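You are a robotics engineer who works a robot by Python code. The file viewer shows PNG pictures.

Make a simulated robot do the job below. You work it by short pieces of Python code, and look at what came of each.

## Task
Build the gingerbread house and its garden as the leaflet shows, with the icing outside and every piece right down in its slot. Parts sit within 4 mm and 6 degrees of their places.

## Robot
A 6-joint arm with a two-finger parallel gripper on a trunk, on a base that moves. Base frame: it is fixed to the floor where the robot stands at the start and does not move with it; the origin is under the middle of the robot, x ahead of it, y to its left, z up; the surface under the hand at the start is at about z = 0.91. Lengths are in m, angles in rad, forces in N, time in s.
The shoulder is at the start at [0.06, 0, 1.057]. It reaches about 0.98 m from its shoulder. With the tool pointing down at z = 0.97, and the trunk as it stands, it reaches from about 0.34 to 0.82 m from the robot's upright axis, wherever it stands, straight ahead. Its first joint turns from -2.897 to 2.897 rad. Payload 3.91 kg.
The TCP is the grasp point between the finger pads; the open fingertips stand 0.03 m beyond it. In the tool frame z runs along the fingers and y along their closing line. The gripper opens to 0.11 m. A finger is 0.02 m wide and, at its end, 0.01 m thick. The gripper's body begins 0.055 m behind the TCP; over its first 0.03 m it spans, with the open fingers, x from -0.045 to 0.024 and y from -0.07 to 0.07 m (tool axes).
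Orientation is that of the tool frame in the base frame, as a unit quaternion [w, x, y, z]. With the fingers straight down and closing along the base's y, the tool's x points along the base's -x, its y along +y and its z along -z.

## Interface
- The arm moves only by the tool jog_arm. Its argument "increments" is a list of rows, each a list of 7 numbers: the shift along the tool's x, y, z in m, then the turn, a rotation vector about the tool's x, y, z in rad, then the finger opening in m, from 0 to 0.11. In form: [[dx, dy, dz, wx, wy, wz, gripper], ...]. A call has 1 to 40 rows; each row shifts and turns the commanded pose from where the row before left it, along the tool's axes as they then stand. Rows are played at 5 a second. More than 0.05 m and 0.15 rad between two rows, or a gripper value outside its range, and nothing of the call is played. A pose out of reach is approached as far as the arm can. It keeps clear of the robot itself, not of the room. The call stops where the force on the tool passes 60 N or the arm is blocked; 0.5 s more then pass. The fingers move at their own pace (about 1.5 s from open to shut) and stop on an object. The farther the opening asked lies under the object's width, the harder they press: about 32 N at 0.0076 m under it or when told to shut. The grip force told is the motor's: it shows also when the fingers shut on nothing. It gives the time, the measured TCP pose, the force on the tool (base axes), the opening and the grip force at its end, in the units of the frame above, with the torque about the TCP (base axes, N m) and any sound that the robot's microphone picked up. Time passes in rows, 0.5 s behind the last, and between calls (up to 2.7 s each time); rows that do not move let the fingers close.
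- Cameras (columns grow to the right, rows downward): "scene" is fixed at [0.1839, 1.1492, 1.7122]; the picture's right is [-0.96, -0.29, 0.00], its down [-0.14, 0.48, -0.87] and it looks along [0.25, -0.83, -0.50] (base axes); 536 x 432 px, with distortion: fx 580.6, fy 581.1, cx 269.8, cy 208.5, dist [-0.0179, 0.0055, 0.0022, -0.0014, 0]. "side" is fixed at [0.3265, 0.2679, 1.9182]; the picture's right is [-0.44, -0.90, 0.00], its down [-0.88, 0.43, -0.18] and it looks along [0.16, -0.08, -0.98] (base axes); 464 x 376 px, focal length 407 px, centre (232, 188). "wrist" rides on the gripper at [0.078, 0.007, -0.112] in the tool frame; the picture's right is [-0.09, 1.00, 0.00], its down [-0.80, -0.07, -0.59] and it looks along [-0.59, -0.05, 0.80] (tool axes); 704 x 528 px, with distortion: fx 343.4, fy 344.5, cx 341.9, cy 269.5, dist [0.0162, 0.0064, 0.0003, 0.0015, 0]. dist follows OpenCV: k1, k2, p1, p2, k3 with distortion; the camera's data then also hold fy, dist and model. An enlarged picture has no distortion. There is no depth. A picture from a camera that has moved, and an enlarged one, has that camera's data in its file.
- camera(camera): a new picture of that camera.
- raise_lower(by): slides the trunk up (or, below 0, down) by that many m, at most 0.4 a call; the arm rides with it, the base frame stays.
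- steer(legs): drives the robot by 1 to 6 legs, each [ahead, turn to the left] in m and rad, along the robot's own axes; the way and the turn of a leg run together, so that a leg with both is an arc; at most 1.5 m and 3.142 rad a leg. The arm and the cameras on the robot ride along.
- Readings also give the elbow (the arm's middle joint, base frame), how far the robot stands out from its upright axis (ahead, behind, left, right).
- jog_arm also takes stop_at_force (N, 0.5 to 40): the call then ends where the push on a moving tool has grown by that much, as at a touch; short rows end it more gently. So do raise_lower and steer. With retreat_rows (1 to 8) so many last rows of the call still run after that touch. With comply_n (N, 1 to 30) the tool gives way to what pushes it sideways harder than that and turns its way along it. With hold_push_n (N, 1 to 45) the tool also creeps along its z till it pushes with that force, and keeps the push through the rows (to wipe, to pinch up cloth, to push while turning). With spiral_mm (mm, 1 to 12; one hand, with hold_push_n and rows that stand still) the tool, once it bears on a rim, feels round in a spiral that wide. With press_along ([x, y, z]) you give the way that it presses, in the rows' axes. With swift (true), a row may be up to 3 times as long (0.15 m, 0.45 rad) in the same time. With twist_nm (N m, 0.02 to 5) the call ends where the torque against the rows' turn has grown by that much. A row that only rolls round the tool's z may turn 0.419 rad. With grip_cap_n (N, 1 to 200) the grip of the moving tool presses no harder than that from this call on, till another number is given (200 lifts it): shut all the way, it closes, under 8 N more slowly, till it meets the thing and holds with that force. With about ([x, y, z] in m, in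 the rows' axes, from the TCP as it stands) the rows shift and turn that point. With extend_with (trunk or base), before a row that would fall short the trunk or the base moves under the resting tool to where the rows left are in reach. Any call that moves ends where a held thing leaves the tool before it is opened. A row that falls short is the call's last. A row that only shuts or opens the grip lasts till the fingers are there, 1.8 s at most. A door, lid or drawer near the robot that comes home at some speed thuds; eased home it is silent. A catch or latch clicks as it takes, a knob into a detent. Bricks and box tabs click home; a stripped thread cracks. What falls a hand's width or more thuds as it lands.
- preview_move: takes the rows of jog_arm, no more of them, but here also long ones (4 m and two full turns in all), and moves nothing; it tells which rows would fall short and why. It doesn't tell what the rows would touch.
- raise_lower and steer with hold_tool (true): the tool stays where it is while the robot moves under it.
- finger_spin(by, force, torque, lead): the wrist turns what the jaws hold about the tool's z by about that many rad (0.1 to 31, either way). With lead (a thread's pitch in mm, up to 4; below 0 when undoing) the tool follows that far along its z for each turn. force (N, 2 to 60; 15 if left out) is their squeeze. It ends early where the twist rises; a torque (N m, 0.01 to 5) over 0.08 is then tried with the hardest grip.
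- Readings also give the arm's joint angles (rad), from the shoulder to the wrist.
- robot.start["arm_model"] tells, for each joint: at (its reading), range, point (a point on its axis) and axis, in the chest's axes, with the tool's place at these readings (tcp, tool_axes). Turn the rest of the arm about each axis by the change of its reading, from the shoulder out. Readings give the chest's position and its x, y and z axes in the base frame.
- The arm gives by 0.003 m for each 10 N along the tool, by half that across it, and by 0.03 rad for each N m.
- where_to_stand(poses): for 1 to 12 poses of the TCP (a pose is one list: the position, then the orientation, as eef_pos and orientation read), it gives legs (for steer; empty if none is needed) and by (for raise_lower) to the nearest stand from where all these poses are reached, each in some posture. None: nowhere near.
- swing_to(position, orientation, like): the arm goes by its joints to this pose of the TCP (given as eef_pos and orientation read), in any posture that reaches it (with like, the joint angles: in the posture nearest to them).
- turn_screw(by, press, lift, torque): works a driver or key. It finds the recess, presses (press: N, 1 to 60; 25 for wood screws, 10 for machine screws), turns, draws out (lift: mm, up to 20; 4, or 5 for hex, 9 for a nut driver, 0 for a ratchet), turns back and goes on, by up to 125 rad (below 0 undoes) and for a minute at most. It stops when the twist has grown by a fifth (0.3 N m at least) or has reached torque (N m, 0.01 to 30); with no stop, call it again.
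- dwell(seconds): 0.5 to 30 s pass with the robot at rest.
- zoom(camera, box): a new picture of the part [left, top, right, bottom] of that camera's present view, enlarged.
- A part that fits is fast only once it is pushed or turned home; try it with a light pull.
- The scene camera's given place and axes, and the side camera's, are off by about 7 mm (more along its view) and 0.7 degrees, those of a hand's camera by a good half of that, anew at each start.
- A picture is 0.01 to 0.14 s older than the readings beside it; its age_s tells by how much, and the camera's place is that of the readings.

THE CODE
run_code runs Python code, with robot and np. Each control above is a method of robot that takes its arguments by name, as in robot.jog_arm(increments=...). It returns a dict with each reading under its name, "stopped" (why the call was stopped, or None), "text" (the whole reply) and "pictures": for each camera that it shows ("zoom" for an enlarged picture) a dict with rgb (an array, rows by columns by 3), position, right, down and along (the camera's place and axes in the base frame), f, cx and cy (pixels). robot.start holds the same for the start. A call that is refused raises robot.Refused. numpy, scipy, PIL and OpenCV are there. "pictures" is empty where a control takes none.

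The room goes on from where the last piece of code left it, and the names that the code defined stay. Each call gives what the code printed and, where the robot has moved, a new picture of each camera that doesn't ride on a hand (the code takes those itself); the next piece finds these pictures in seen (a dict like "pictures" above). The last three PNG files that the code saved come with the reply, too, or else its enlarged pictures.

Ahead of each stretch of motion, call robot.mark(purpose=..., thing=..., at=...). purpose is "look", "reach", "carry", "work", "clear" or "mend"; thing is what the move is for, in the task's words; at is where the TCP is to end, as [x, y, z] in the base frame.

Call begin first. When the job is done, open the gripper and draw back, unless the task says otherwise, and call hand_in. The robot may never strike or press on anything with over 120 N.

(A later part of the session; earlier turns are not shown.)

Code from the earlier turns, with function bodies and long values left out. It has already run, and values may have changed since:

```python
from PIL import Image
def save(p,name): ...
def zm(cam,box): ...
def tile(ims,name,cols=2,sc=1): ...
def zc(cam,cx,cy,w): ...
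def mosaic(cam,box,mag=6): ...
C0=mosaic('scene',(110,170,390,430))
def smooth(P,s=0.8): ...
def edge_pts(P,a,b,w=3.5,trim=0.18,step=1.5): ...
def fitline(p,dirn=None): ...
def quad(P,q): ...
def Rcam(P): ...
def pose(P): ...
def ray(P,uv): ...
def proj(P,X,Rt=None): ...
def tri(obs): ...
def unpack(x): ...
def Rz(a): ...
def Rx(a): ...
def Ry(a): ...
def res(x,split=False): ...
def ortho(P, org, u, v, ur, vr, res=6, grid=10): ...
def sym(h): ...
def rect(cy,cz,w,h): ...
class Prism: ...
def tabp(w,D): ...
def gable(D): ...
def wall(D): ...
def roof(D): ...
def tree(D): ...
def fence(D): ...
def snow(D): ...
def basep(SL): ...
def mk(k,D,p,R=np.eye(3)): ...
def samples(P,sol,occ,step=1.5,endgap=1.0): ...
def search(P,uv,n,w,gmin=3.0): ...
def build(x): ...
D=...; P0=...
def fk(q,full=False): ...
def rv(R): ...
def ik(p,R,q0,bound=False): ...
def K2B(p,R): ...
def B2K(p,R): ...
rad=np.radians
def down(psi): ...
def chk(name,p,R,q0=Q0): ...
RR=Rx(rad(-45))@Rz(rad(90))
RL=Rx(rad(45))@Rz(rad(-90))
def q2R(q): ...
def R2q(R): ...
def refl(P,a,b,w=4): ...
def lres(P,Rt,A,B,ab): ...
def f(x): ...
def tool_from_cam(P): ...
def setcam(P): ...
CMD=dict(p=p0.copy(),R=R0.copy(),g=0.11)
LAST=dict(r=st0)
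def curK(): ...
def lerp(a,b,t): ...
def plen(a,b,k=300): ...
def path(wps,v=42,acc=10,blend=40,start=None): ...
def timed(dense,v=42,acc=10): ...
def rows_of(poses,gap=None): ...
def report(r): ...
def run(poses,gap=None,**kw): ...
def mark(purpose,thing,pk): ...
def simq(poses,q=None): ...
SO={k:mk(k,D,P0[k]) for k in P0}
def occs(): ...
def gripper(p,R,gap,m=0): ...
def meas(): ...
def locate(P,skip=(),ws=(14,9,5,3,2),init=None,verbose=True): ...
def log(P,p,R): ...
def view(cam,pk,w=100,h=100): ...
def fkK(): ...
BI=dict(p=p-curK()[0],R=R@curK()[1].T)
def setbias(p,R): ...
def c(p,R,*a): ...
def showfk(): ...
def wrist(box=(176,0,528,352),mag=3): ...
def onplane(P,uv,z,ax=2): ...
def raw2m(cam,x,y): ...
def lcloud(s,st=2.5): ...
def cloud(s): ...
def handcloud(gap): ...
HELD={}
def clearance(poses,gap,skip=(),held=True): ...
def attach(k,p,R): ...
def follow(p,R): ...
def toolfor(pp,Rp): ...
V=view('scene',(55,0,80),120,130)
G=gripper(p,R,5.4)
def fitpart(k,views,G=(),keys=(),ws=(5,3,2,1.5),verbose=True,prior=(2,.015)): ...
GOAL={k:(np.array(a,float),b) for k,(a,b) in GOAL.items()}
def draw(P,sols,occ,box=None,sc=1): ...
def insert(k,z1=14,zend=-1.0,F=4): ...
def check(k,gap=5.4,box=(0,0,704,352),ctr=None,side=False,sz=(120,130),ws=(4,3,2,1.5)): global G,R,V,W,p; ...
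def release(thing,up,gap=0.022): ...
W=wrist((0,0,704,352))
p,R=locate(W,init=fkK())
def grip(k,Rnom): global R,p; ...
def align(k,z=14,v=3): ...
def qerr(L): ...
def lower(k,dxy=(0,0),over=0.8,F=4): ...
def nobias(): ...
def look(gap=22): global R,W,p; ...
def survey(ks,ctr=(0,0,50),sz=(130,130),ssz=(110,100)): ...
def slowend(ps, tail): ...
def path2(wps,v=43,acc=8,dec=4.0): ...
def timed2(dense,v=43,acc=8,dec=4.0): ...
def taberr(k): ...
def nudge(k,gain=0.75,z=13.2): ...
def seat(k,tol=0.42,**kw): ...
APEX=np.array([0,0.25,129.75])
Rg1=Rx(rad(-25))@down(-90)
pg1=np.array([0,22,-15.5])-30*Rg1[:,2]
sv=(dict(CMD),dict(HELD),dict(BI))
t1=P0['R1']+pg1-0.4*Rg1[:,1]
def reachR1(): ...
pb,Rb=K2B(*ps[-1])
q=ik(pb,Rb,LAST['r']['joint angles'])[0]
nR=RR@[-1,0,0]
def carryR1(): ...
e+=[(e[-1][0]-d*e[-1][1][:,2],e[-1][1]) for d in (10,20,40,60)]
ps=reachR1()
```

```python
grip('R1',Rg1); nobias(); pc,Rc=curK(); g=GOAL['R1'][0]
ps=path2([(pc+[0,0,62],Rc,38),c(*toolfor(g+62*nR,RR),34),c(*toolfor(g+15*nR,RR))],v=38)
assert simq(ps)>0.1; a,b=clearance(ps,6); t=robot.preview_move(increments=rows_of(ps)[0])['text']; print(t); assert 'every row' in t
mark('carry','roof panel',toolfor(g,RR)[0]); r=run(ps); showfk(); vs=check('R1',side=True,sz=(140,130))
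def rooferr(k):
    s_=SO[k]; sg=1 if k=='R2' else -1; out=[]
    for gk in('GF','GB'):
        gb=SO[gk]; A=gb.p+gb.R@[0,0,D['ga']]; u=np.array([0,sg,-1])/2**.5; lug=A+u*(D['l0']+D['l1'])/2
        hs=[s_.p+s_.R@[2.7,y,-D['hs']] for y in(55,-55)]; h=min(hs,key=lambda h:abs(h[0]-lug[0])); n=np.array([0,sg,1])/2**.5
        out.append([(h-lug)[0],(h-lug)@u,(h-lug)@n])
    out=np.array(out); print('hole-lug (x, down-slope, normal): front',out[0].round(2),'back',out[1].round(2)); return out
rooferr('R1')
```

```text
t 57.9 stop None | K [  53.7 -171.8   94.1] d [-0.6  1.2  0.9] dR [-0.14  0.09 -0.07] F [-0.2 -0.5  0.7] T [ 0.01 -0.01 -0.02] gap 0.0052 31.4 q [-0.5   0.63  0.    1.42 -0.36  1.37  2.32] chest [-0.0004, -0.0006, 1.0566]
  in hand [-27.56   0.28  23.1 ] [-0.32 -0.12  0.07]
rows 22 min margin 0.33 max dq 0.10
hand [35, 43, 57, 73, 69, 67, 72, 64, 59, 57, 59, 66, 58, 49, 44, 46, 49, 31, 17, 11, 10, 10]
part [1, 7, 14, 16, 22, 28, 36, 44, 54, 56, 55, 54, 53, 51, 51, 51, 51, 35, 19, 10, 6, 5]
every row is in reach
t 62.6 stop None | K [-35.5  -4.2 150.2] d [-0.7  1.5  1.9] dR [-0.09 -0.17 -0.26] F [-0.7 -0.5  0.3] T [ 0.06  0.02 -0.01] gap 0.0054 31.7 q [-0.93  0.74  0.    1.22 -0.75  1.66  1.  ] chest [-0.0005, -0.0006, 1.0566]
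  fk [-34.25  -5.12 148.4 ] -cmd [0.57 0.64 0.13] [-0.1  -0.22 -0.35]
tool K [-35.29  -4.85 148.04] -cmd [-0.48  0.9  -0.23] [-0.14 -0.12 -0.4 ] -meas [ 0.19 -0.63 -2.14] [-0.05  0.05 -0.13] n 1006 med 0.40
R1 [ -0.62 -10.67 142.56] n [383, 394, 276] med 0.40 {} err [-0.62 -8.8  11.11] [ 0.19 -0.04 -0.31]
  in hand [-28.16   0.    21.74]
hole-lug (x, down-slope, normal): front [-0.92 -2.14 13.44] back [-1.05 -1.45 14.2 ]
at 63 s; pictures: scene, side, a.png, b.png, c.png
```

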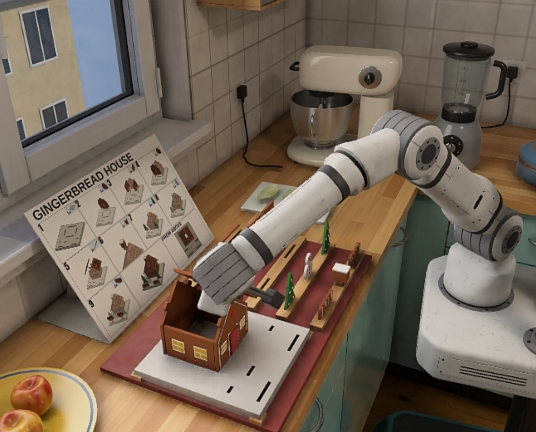

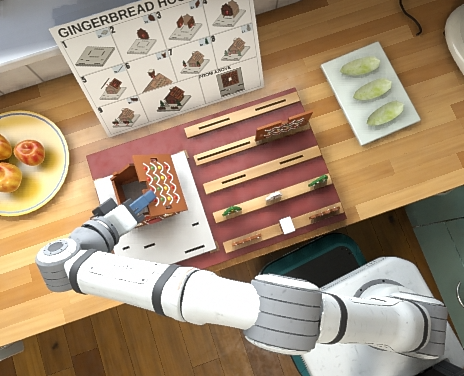

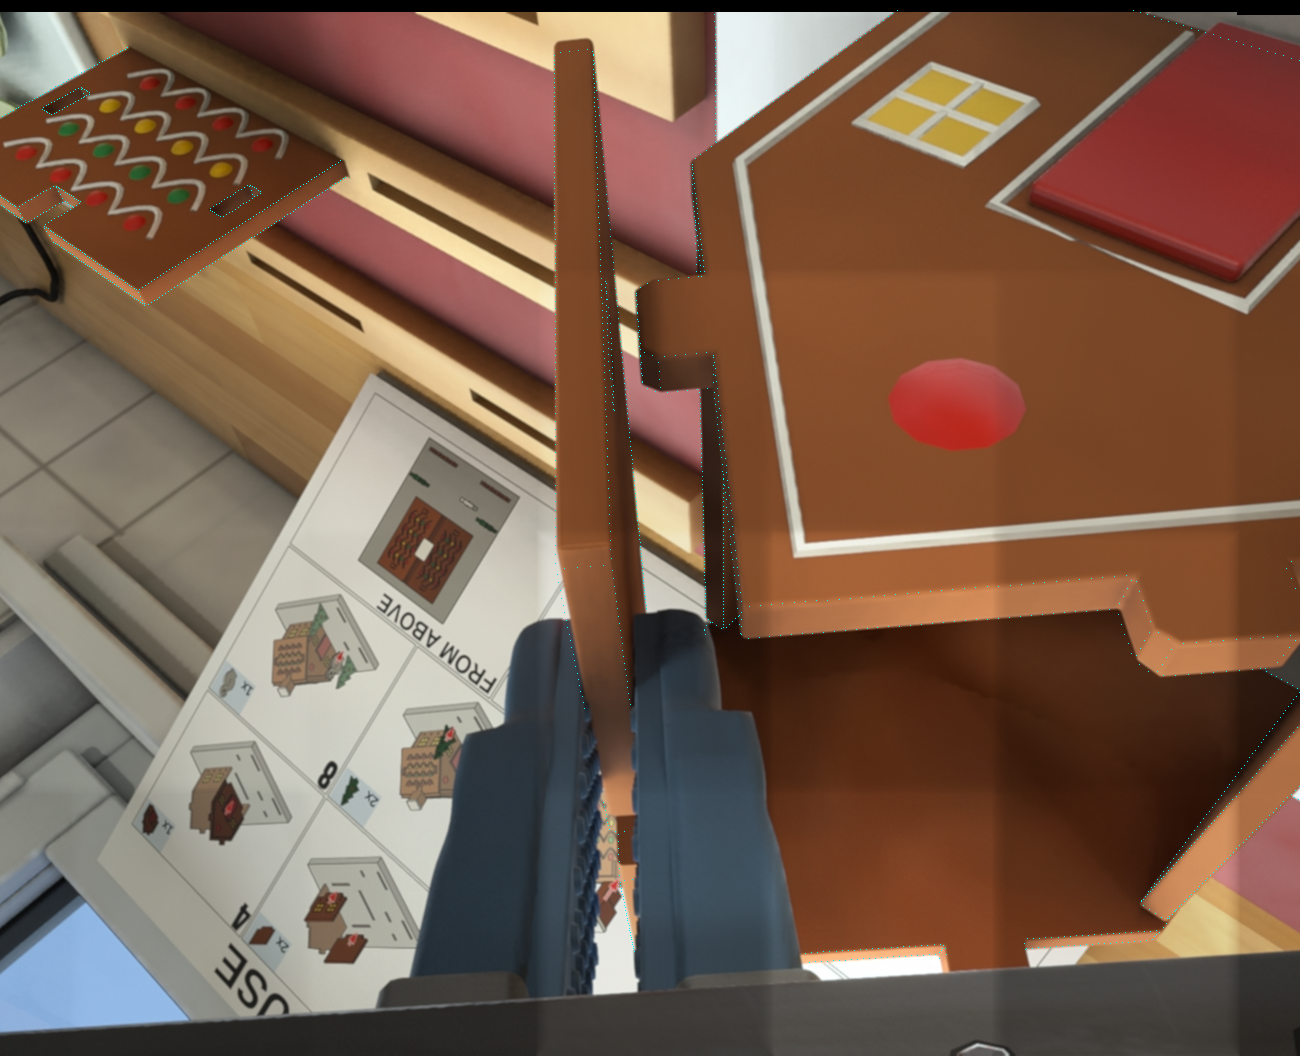

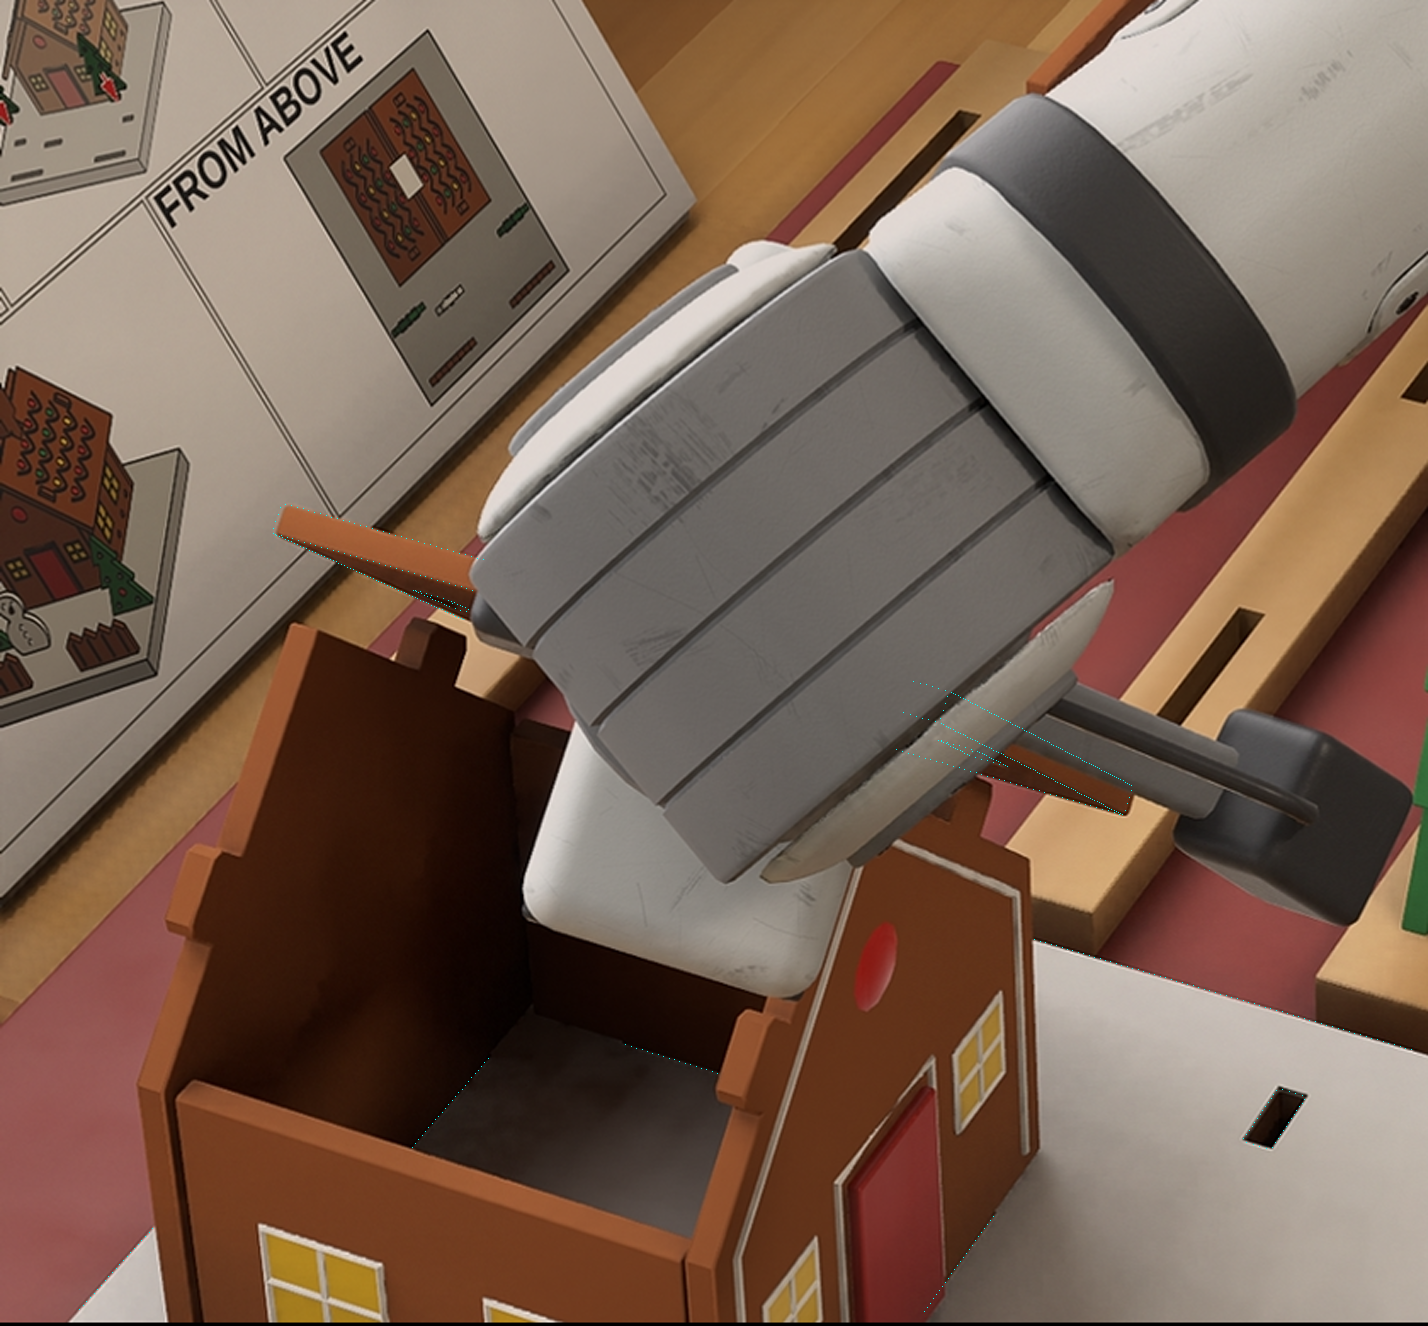

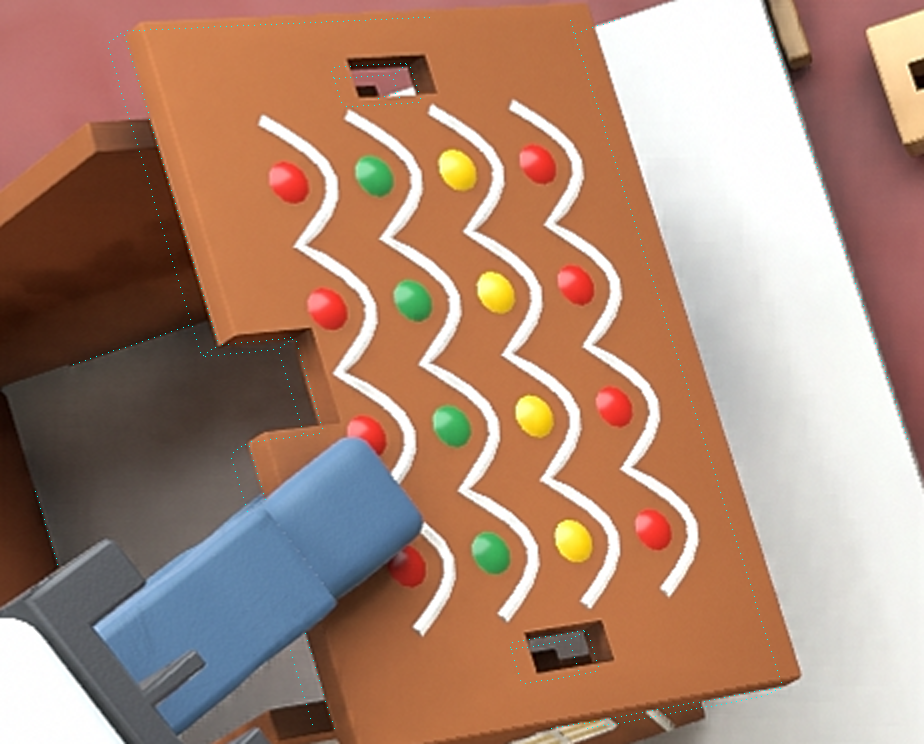

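```python
Sd=view('side',cloud(SO['R1']).mean(0),100,100)
def wristocc(p,R): return [Prism(rect(0,-175,110,160),100,R=R,p=p),Prism(rect(7,-125,36,44),70,R=R,p=p+R@[75,0,0])]
G2=gripper(p,R,5.4,1.5)
SO['R1'].p=SO['R1'].p+RR@[0,0,-4.5]+[1,0,0]
fitpart('R1',[Sd,V],G2+wristocc(p,R),('rl',),ws=(8,5,3),prior=(1,.003))
fitpart('R1',[Sd,W],G2,('rl',),ws=(5,3,2,1.5)); rooferr('R1'); attach('R1',p,R); print(HELD['p'],np.degrees(rv(HELD['R']@Rg1)))
Image.fromarray(draw(W,SO.values(),occs()+G,(800,0,1400,1000),1.3)).save('a.png');Image.fromarray(draw(Sd,SO.values(),occs()+G,None,2.2)).save('c.png')
```

```text
R1 [  0.77 -13.45 140.11] n [796, 93] med 0.19 {'rl': np.float64(99.44)} err [  0.77 -11.58   8.66] [ 0.22  0.04 -0.36]
R1 [  0.73 -13.55 140.14] n [777, 429] med 0.19 {'rl': np.float64(99.4)} err [  0.73 -11.68   8.69] [ 0.28 -0.03 -0.38]
hole-lug (x, down-slope, normal): front [ 0.4   1.55 13.65] back [ 0.26  2.34 14.49]
[-27.833   -0.3047  25.7104] [-0.4096 -0.0648  0.1037]
at 63 s; pictures: a.png, c.png
```

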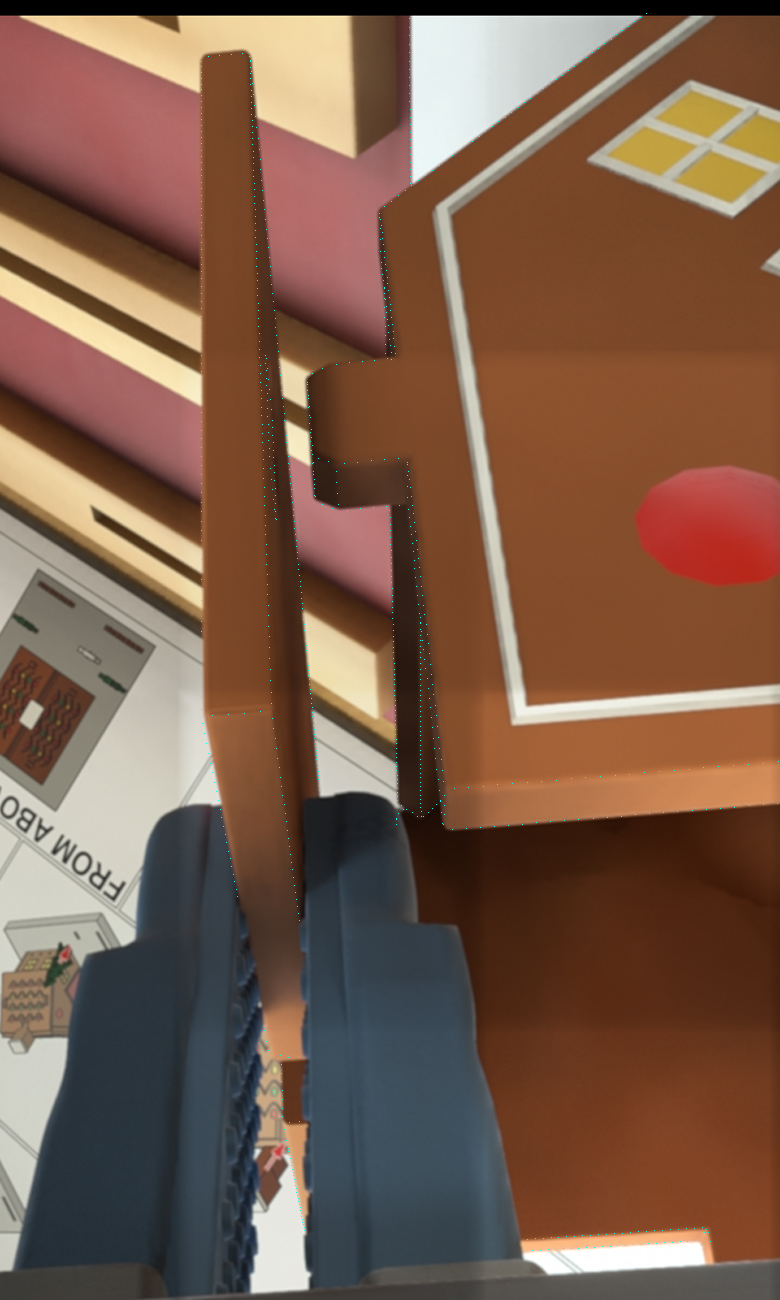

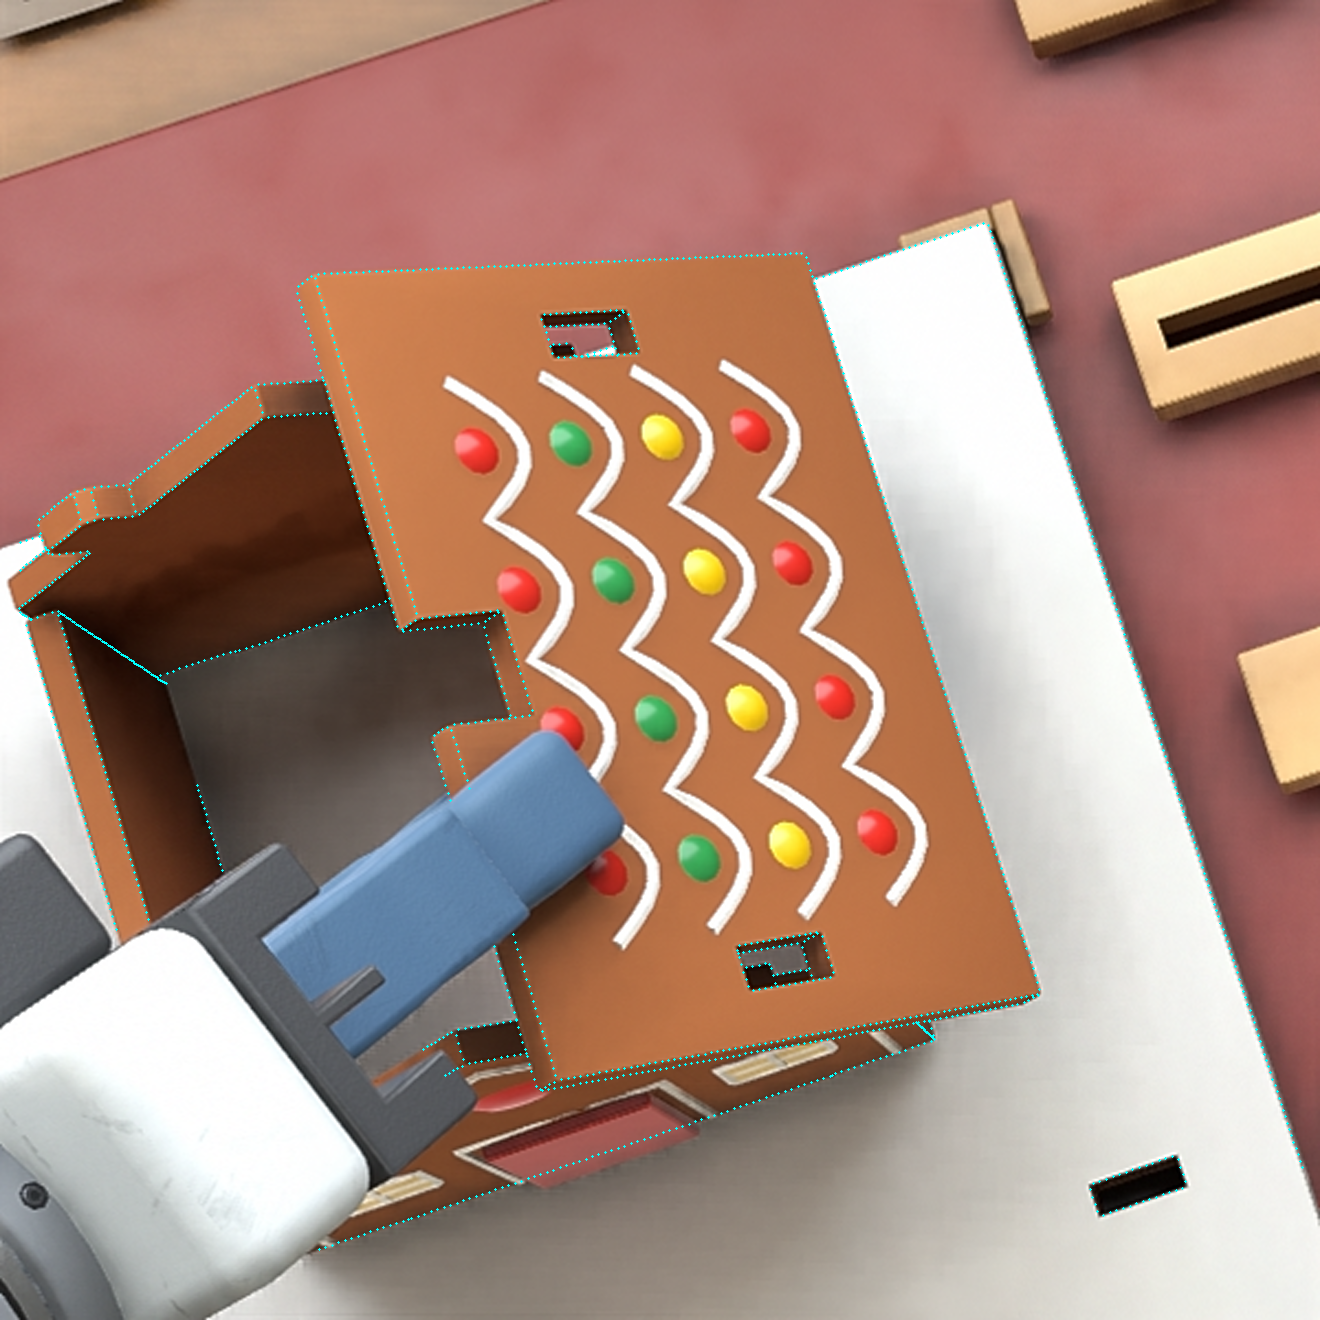

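```python
SO['R2']=mk('R2',D,SO['R2'].p,SO['R2'].R)
def checkroof(k,gap=5.4,cams=('side',),box=(0,0,704,352),ws=(7,5,3,2,1.5)):
    global W,p,R,G,VS
    follow(*fkK()); W=wrist(box); p,R=locate(W,skip=[k],init=fkK()); log(W,p,R); follow(p,R)
    VS=[view(cm,cloud(SO[k]).mean(0),*((100,100) if cm=='side' else (140,130))) for cm in cams]
    G=gripper(p,R,gap); fitpart(k,VS+[W],gripper(p,R,gap,1.5),ws=ws); attach(k,p,R); setbias(p,R); print('  in hand',HELD['p'].round(2))
    Image.fromarray(draw(W,SO.values(),occs()+G,(500,0,1700,1056))).save('a.png')
    for P,nm in zip(VS,'bc'): Image.fromarray(draw(P,SO.values(),occs()+G,None,2 if P['cam']=='side' else 1.6)).save(nm+'.png')
    return rooferr(k)
def roofgoal(k):
    sg=1 if k=='R2' else -1; Rg=GOAL[k][1]; u=np.array([0,sg,-1])/2**.5
    lug=np.mean([SO[g].p+SO[g].R@[0,0,D['ga']]+u*(D['l0']+D['l1'])/2 for g in('GF','GB')],0)
    return lug-Rg@[2.7,0,-D['hs']],Rg
GOAL['R1']=roofgoal('R1'); setbias(p,R); g=GOAL['R1'][0]
r=run(path([c(*toolfor(g+11*nR,RR))],v=2.5,acc=3),stop_at_force=3); e=checkroof('R1')
```

```text
t 63.6 stop None | K [-36.9  -2.1 147.9] d [-1.5  0.2  0.6] dR [ 0.1  -0.14 -0.18] F [ 0.2  0.6 -0.3] T [0.03 0.04 0.03] gap 0.0054 31.9 q [-0.94  0.74  0.    1.22 -0.75  1.66  1.  ] chest [-0.0005, -0.0005, 1.0566]
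tool K [-36.05  -1.82 146.5 ] -cmd [-0.66  0.41 -0.79] [ 0.13 -0.06 -0.29] -meas [ 0.82  0.26 -1.38] [ 0.03  0.08 -0.11] n 1010 med 0.39
R1 [ -0.38  -9.91 138.82] n [782, 414] med 0.20 {} err [-0.59 -7.87  7.42] [0.26 0.02 0.12]
  in hand [-27.63  -0.29  25.16]
hole-lug (x, down-slope, normal): front [-0.46  0.21 10.54] back [-0.6   0.4  10.64]
at 64 s; pictures: scene, side, a.png, b.png
```

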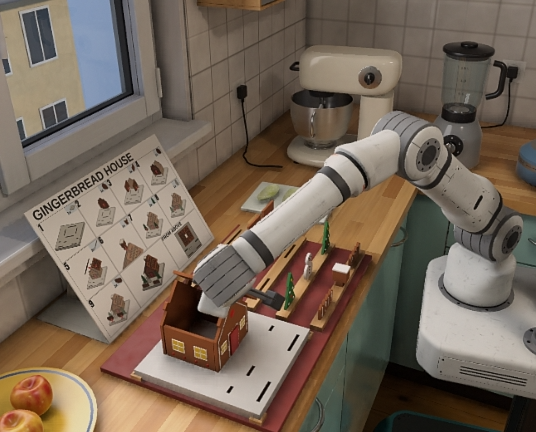

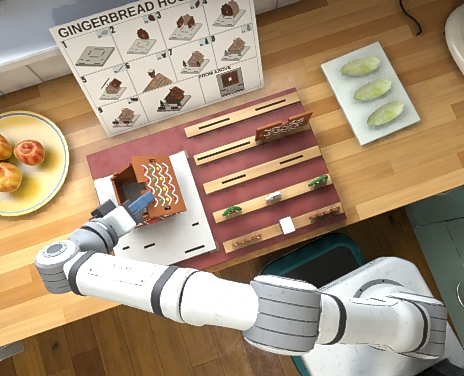

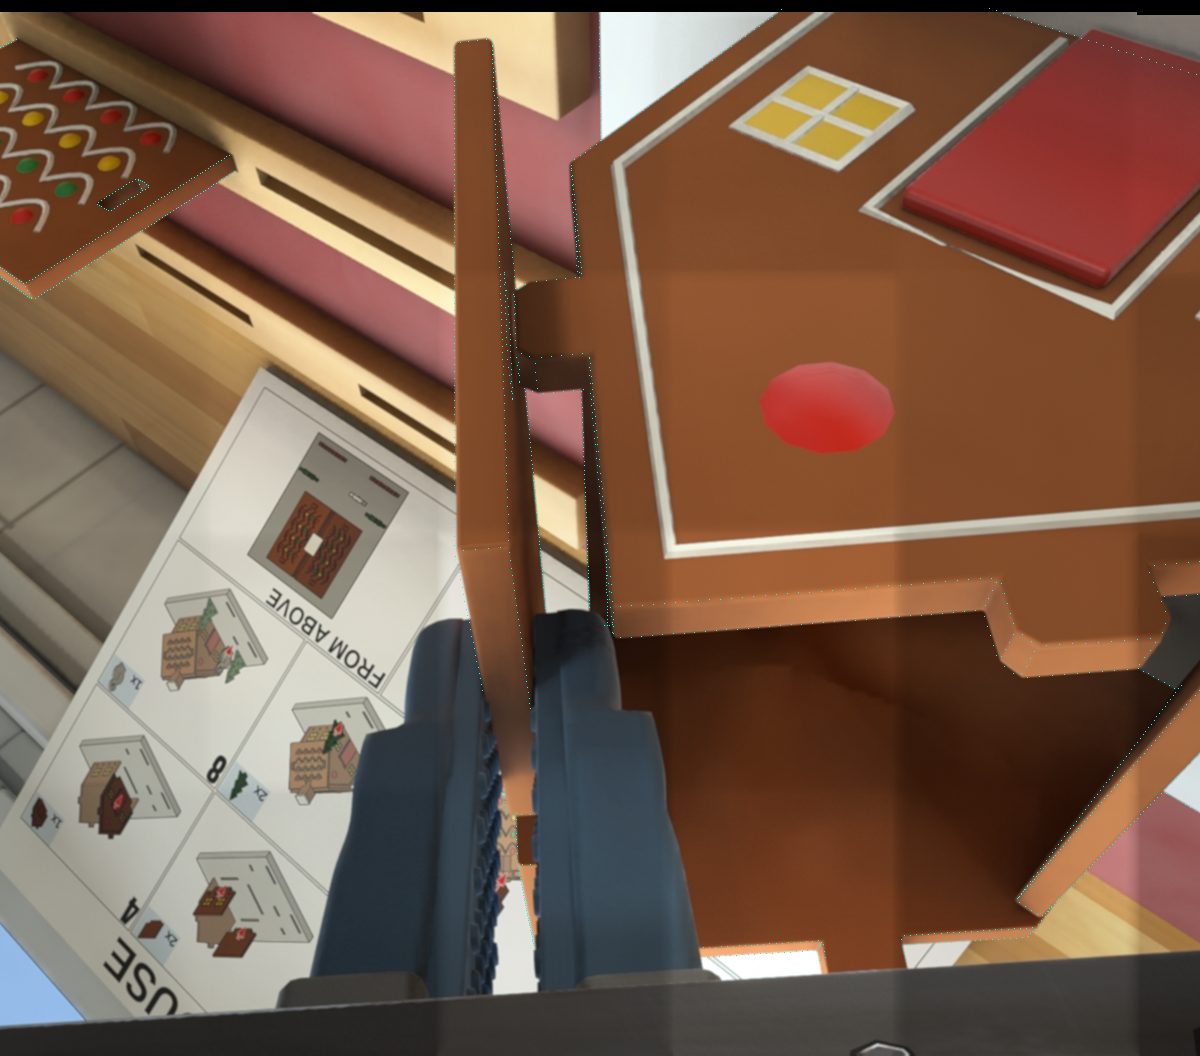

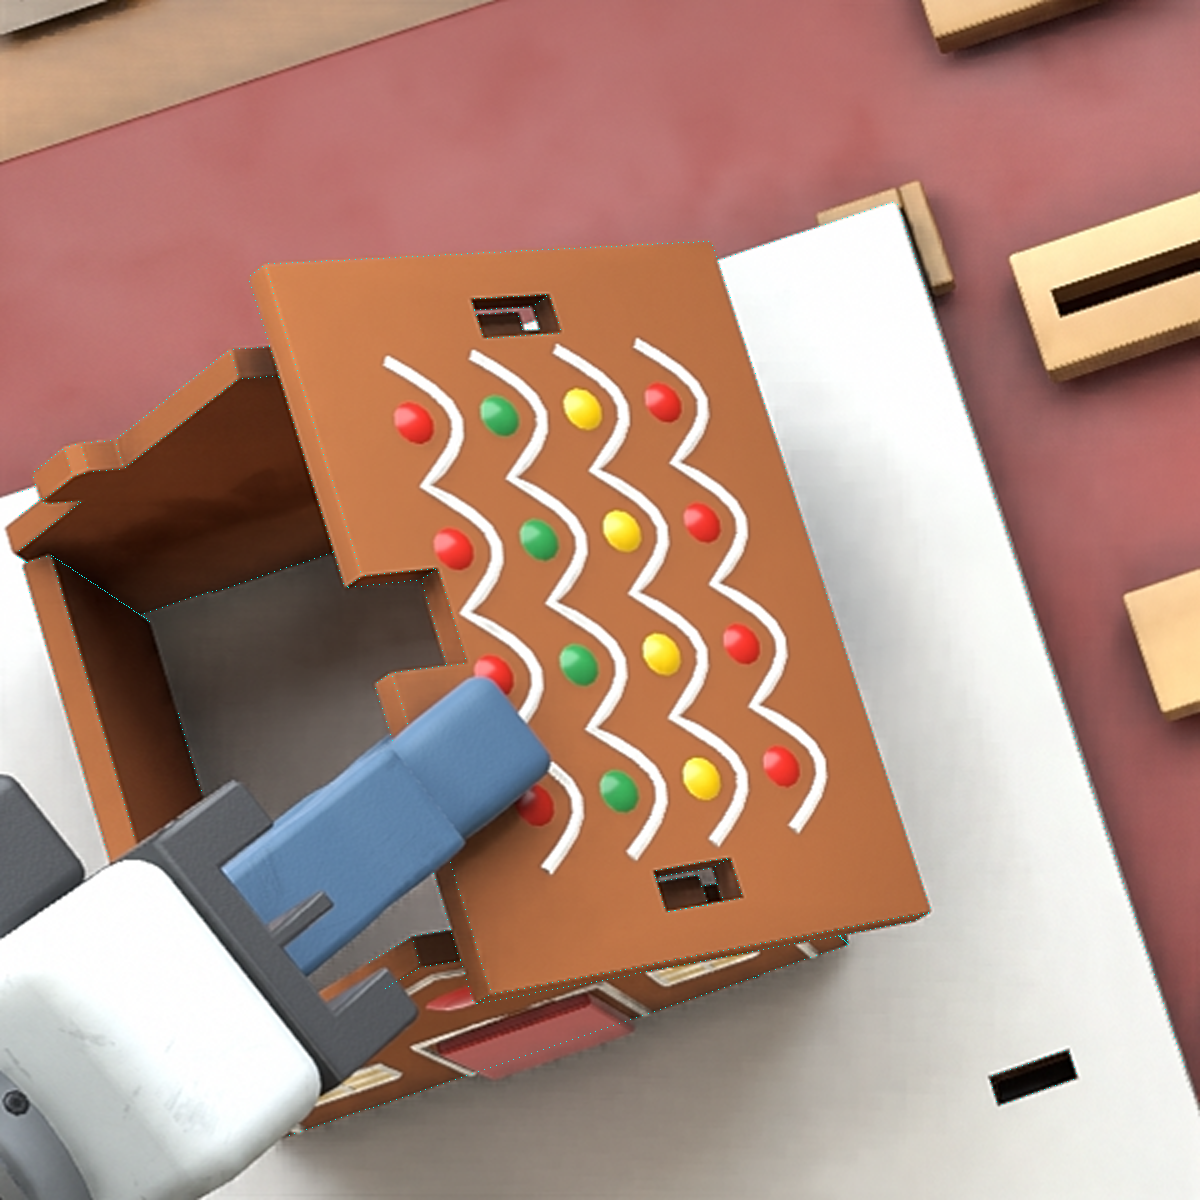

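```python
pc,Rc=curK()
r=run([(pc+[0.5,0,0]-h*nR,Rc) for h in (0.8,2,3.6,5.4,7.2,8.8,10.2)],stop_at_force=3); e=checkroof('R1')
```

```text
t 65.5 stop None | K [-35.6   5.3 141.5] d [-0.7  0.4  1.4] dR [ 0.1  -0.14 -0.18] F [-0.8 -0.4 -1.3] T [0.02 0.01 0.02] gap 0.0054 32.5 q [-0.94  0.77  0.    1.19 -0.75  1.66  1.  ] chest [-0.0004, -0.0005, 1.0566]
tool K [-35.51   4.63 141.03] -cmd [-0.62 -0.35  0.96] [ 0.24 -0.1  -0.25] -meas [ 0.1  -0.71 -0.44] [ 0.15  0.04 -0.06] n 863 med 0.49
R1 [  0.42  -3.34 133.36] n [751, 317] med 0.19 {} err [ 0.21 -1.29  1.95] [0.34 0.07 0.17]
  in hand [-27.87  -0.23  25.22]
hole-lug (x, down-slope, normal): front [ 0.33 -0.58  2.02] back [ 0.19 -0.39  1.98]
at 65 s; pictures: scene, side, a.png, b.png
```

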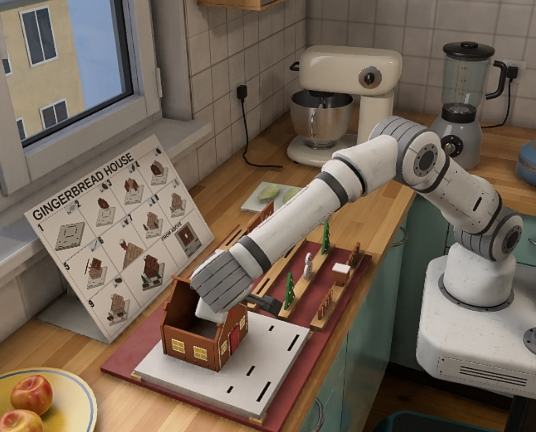

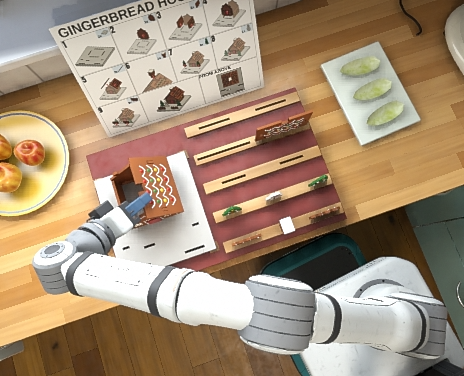

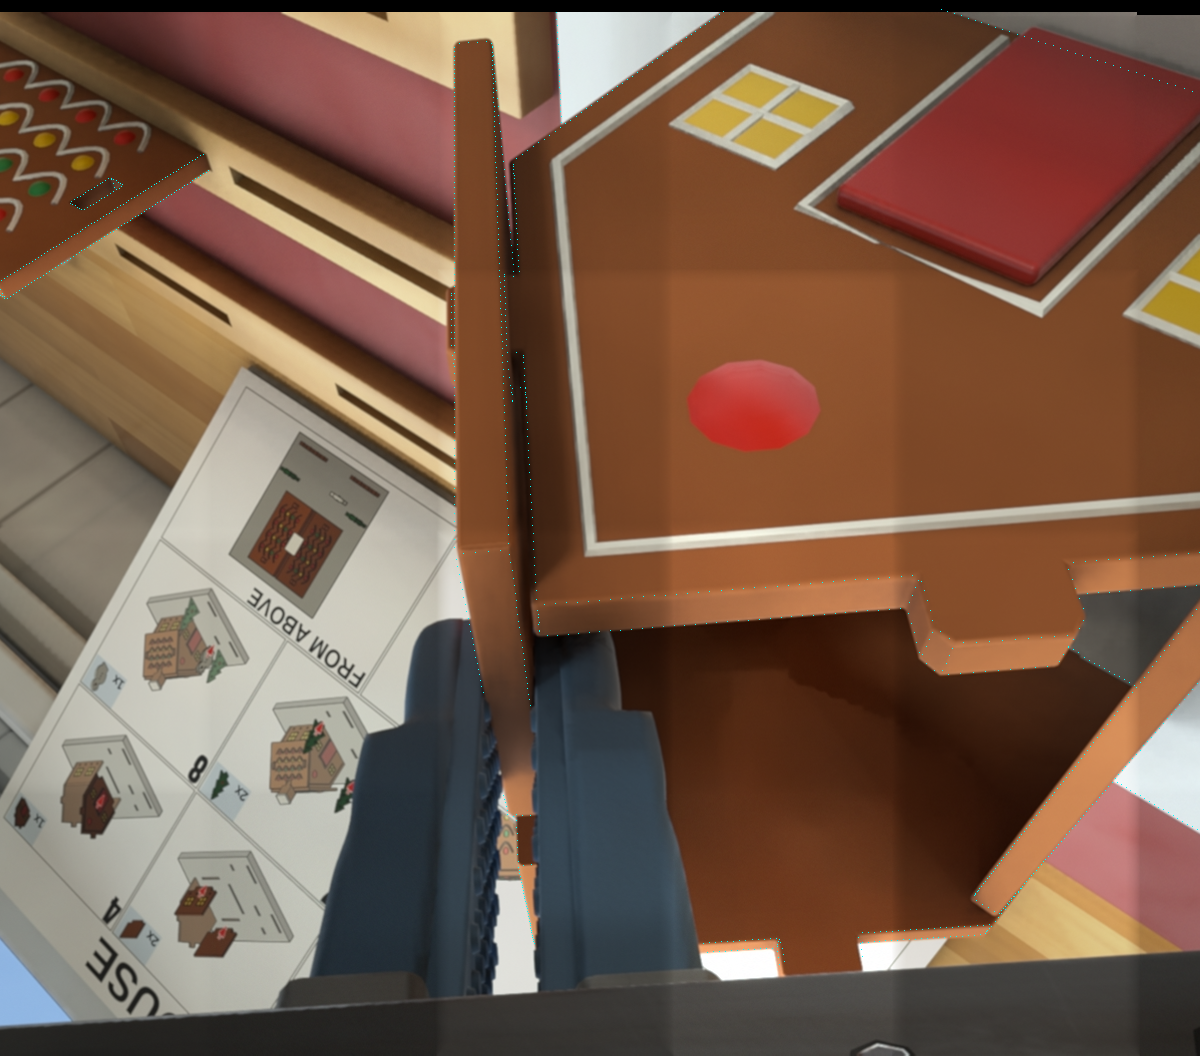

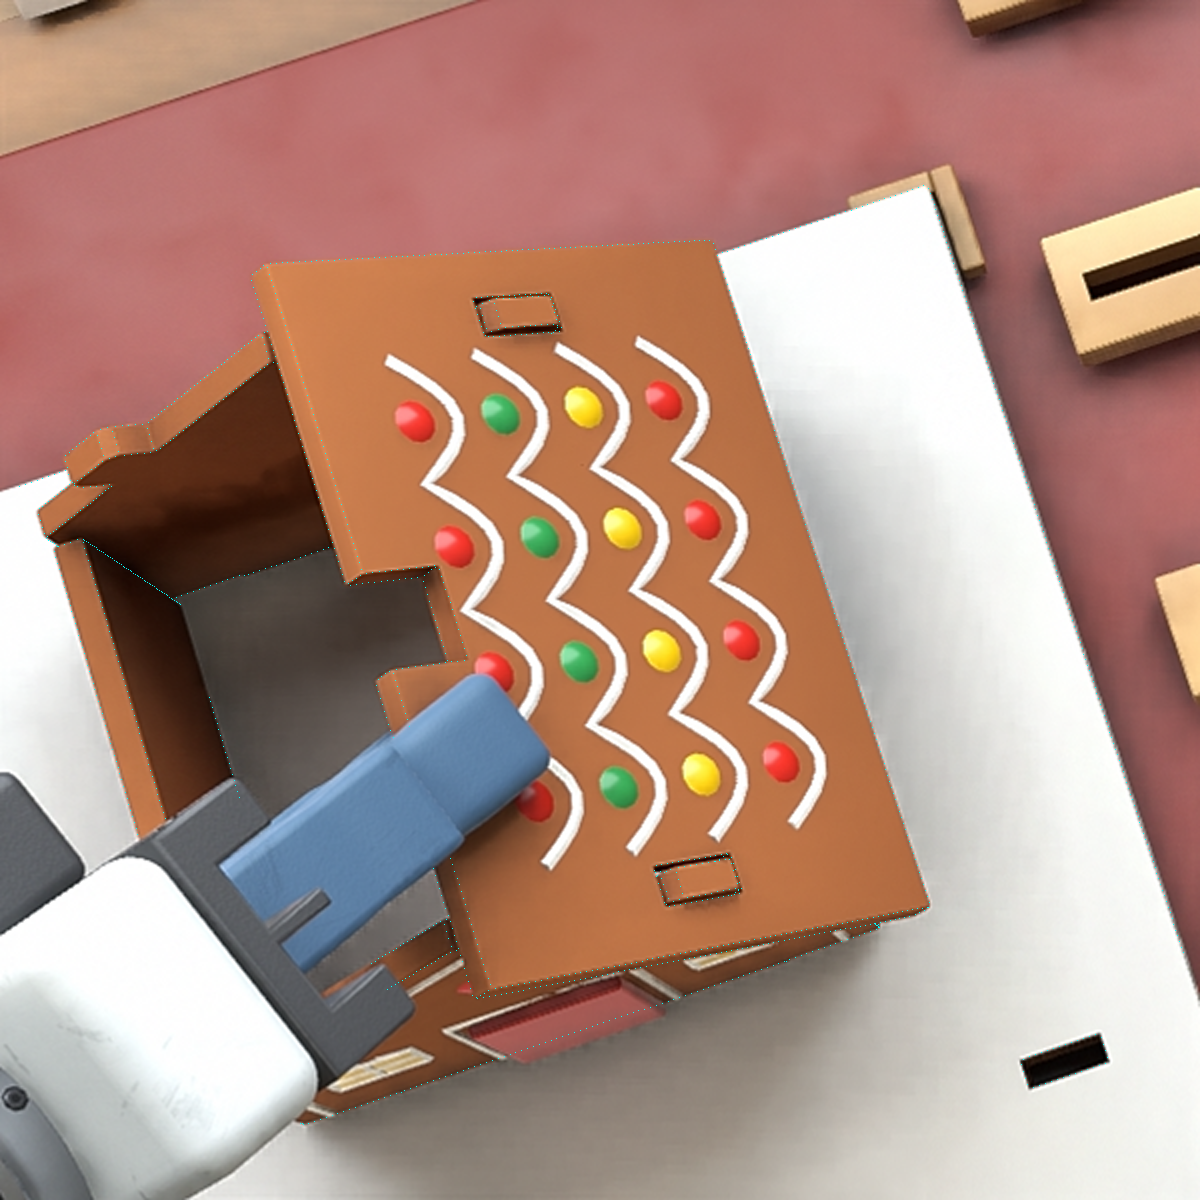

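```python
Cm=setcam(mosaic('scene',(235,30,415,235))); Sm=setcam(mosaic('side',(310,0,464,130)))
tile([Cm,Sm],'a.png',2,0.9)
for uv in[(290,160),(320,168),(350,171),(385,168)]: print('mixer base',onplane(*raw2m('scene',*uv),-29).round(0))
print('plate',[onplane(C0,uv,-20).round(0) for uv in[(912,72),(1378,146),(1287,313)]])
```

```text
mixer base [ 200. -882.  -29.]
mixer base [  90. -864.  -29.]
mixer base [  -3. -881.  -29.]
mixer base [ -98. -946.  -29.]
plate [array([ 208., -686.,  -20.]), array([ -28., -705.,  -20.]), array([ -42., -541.,  -20.])]
at 65 s; pictures: a.png
```

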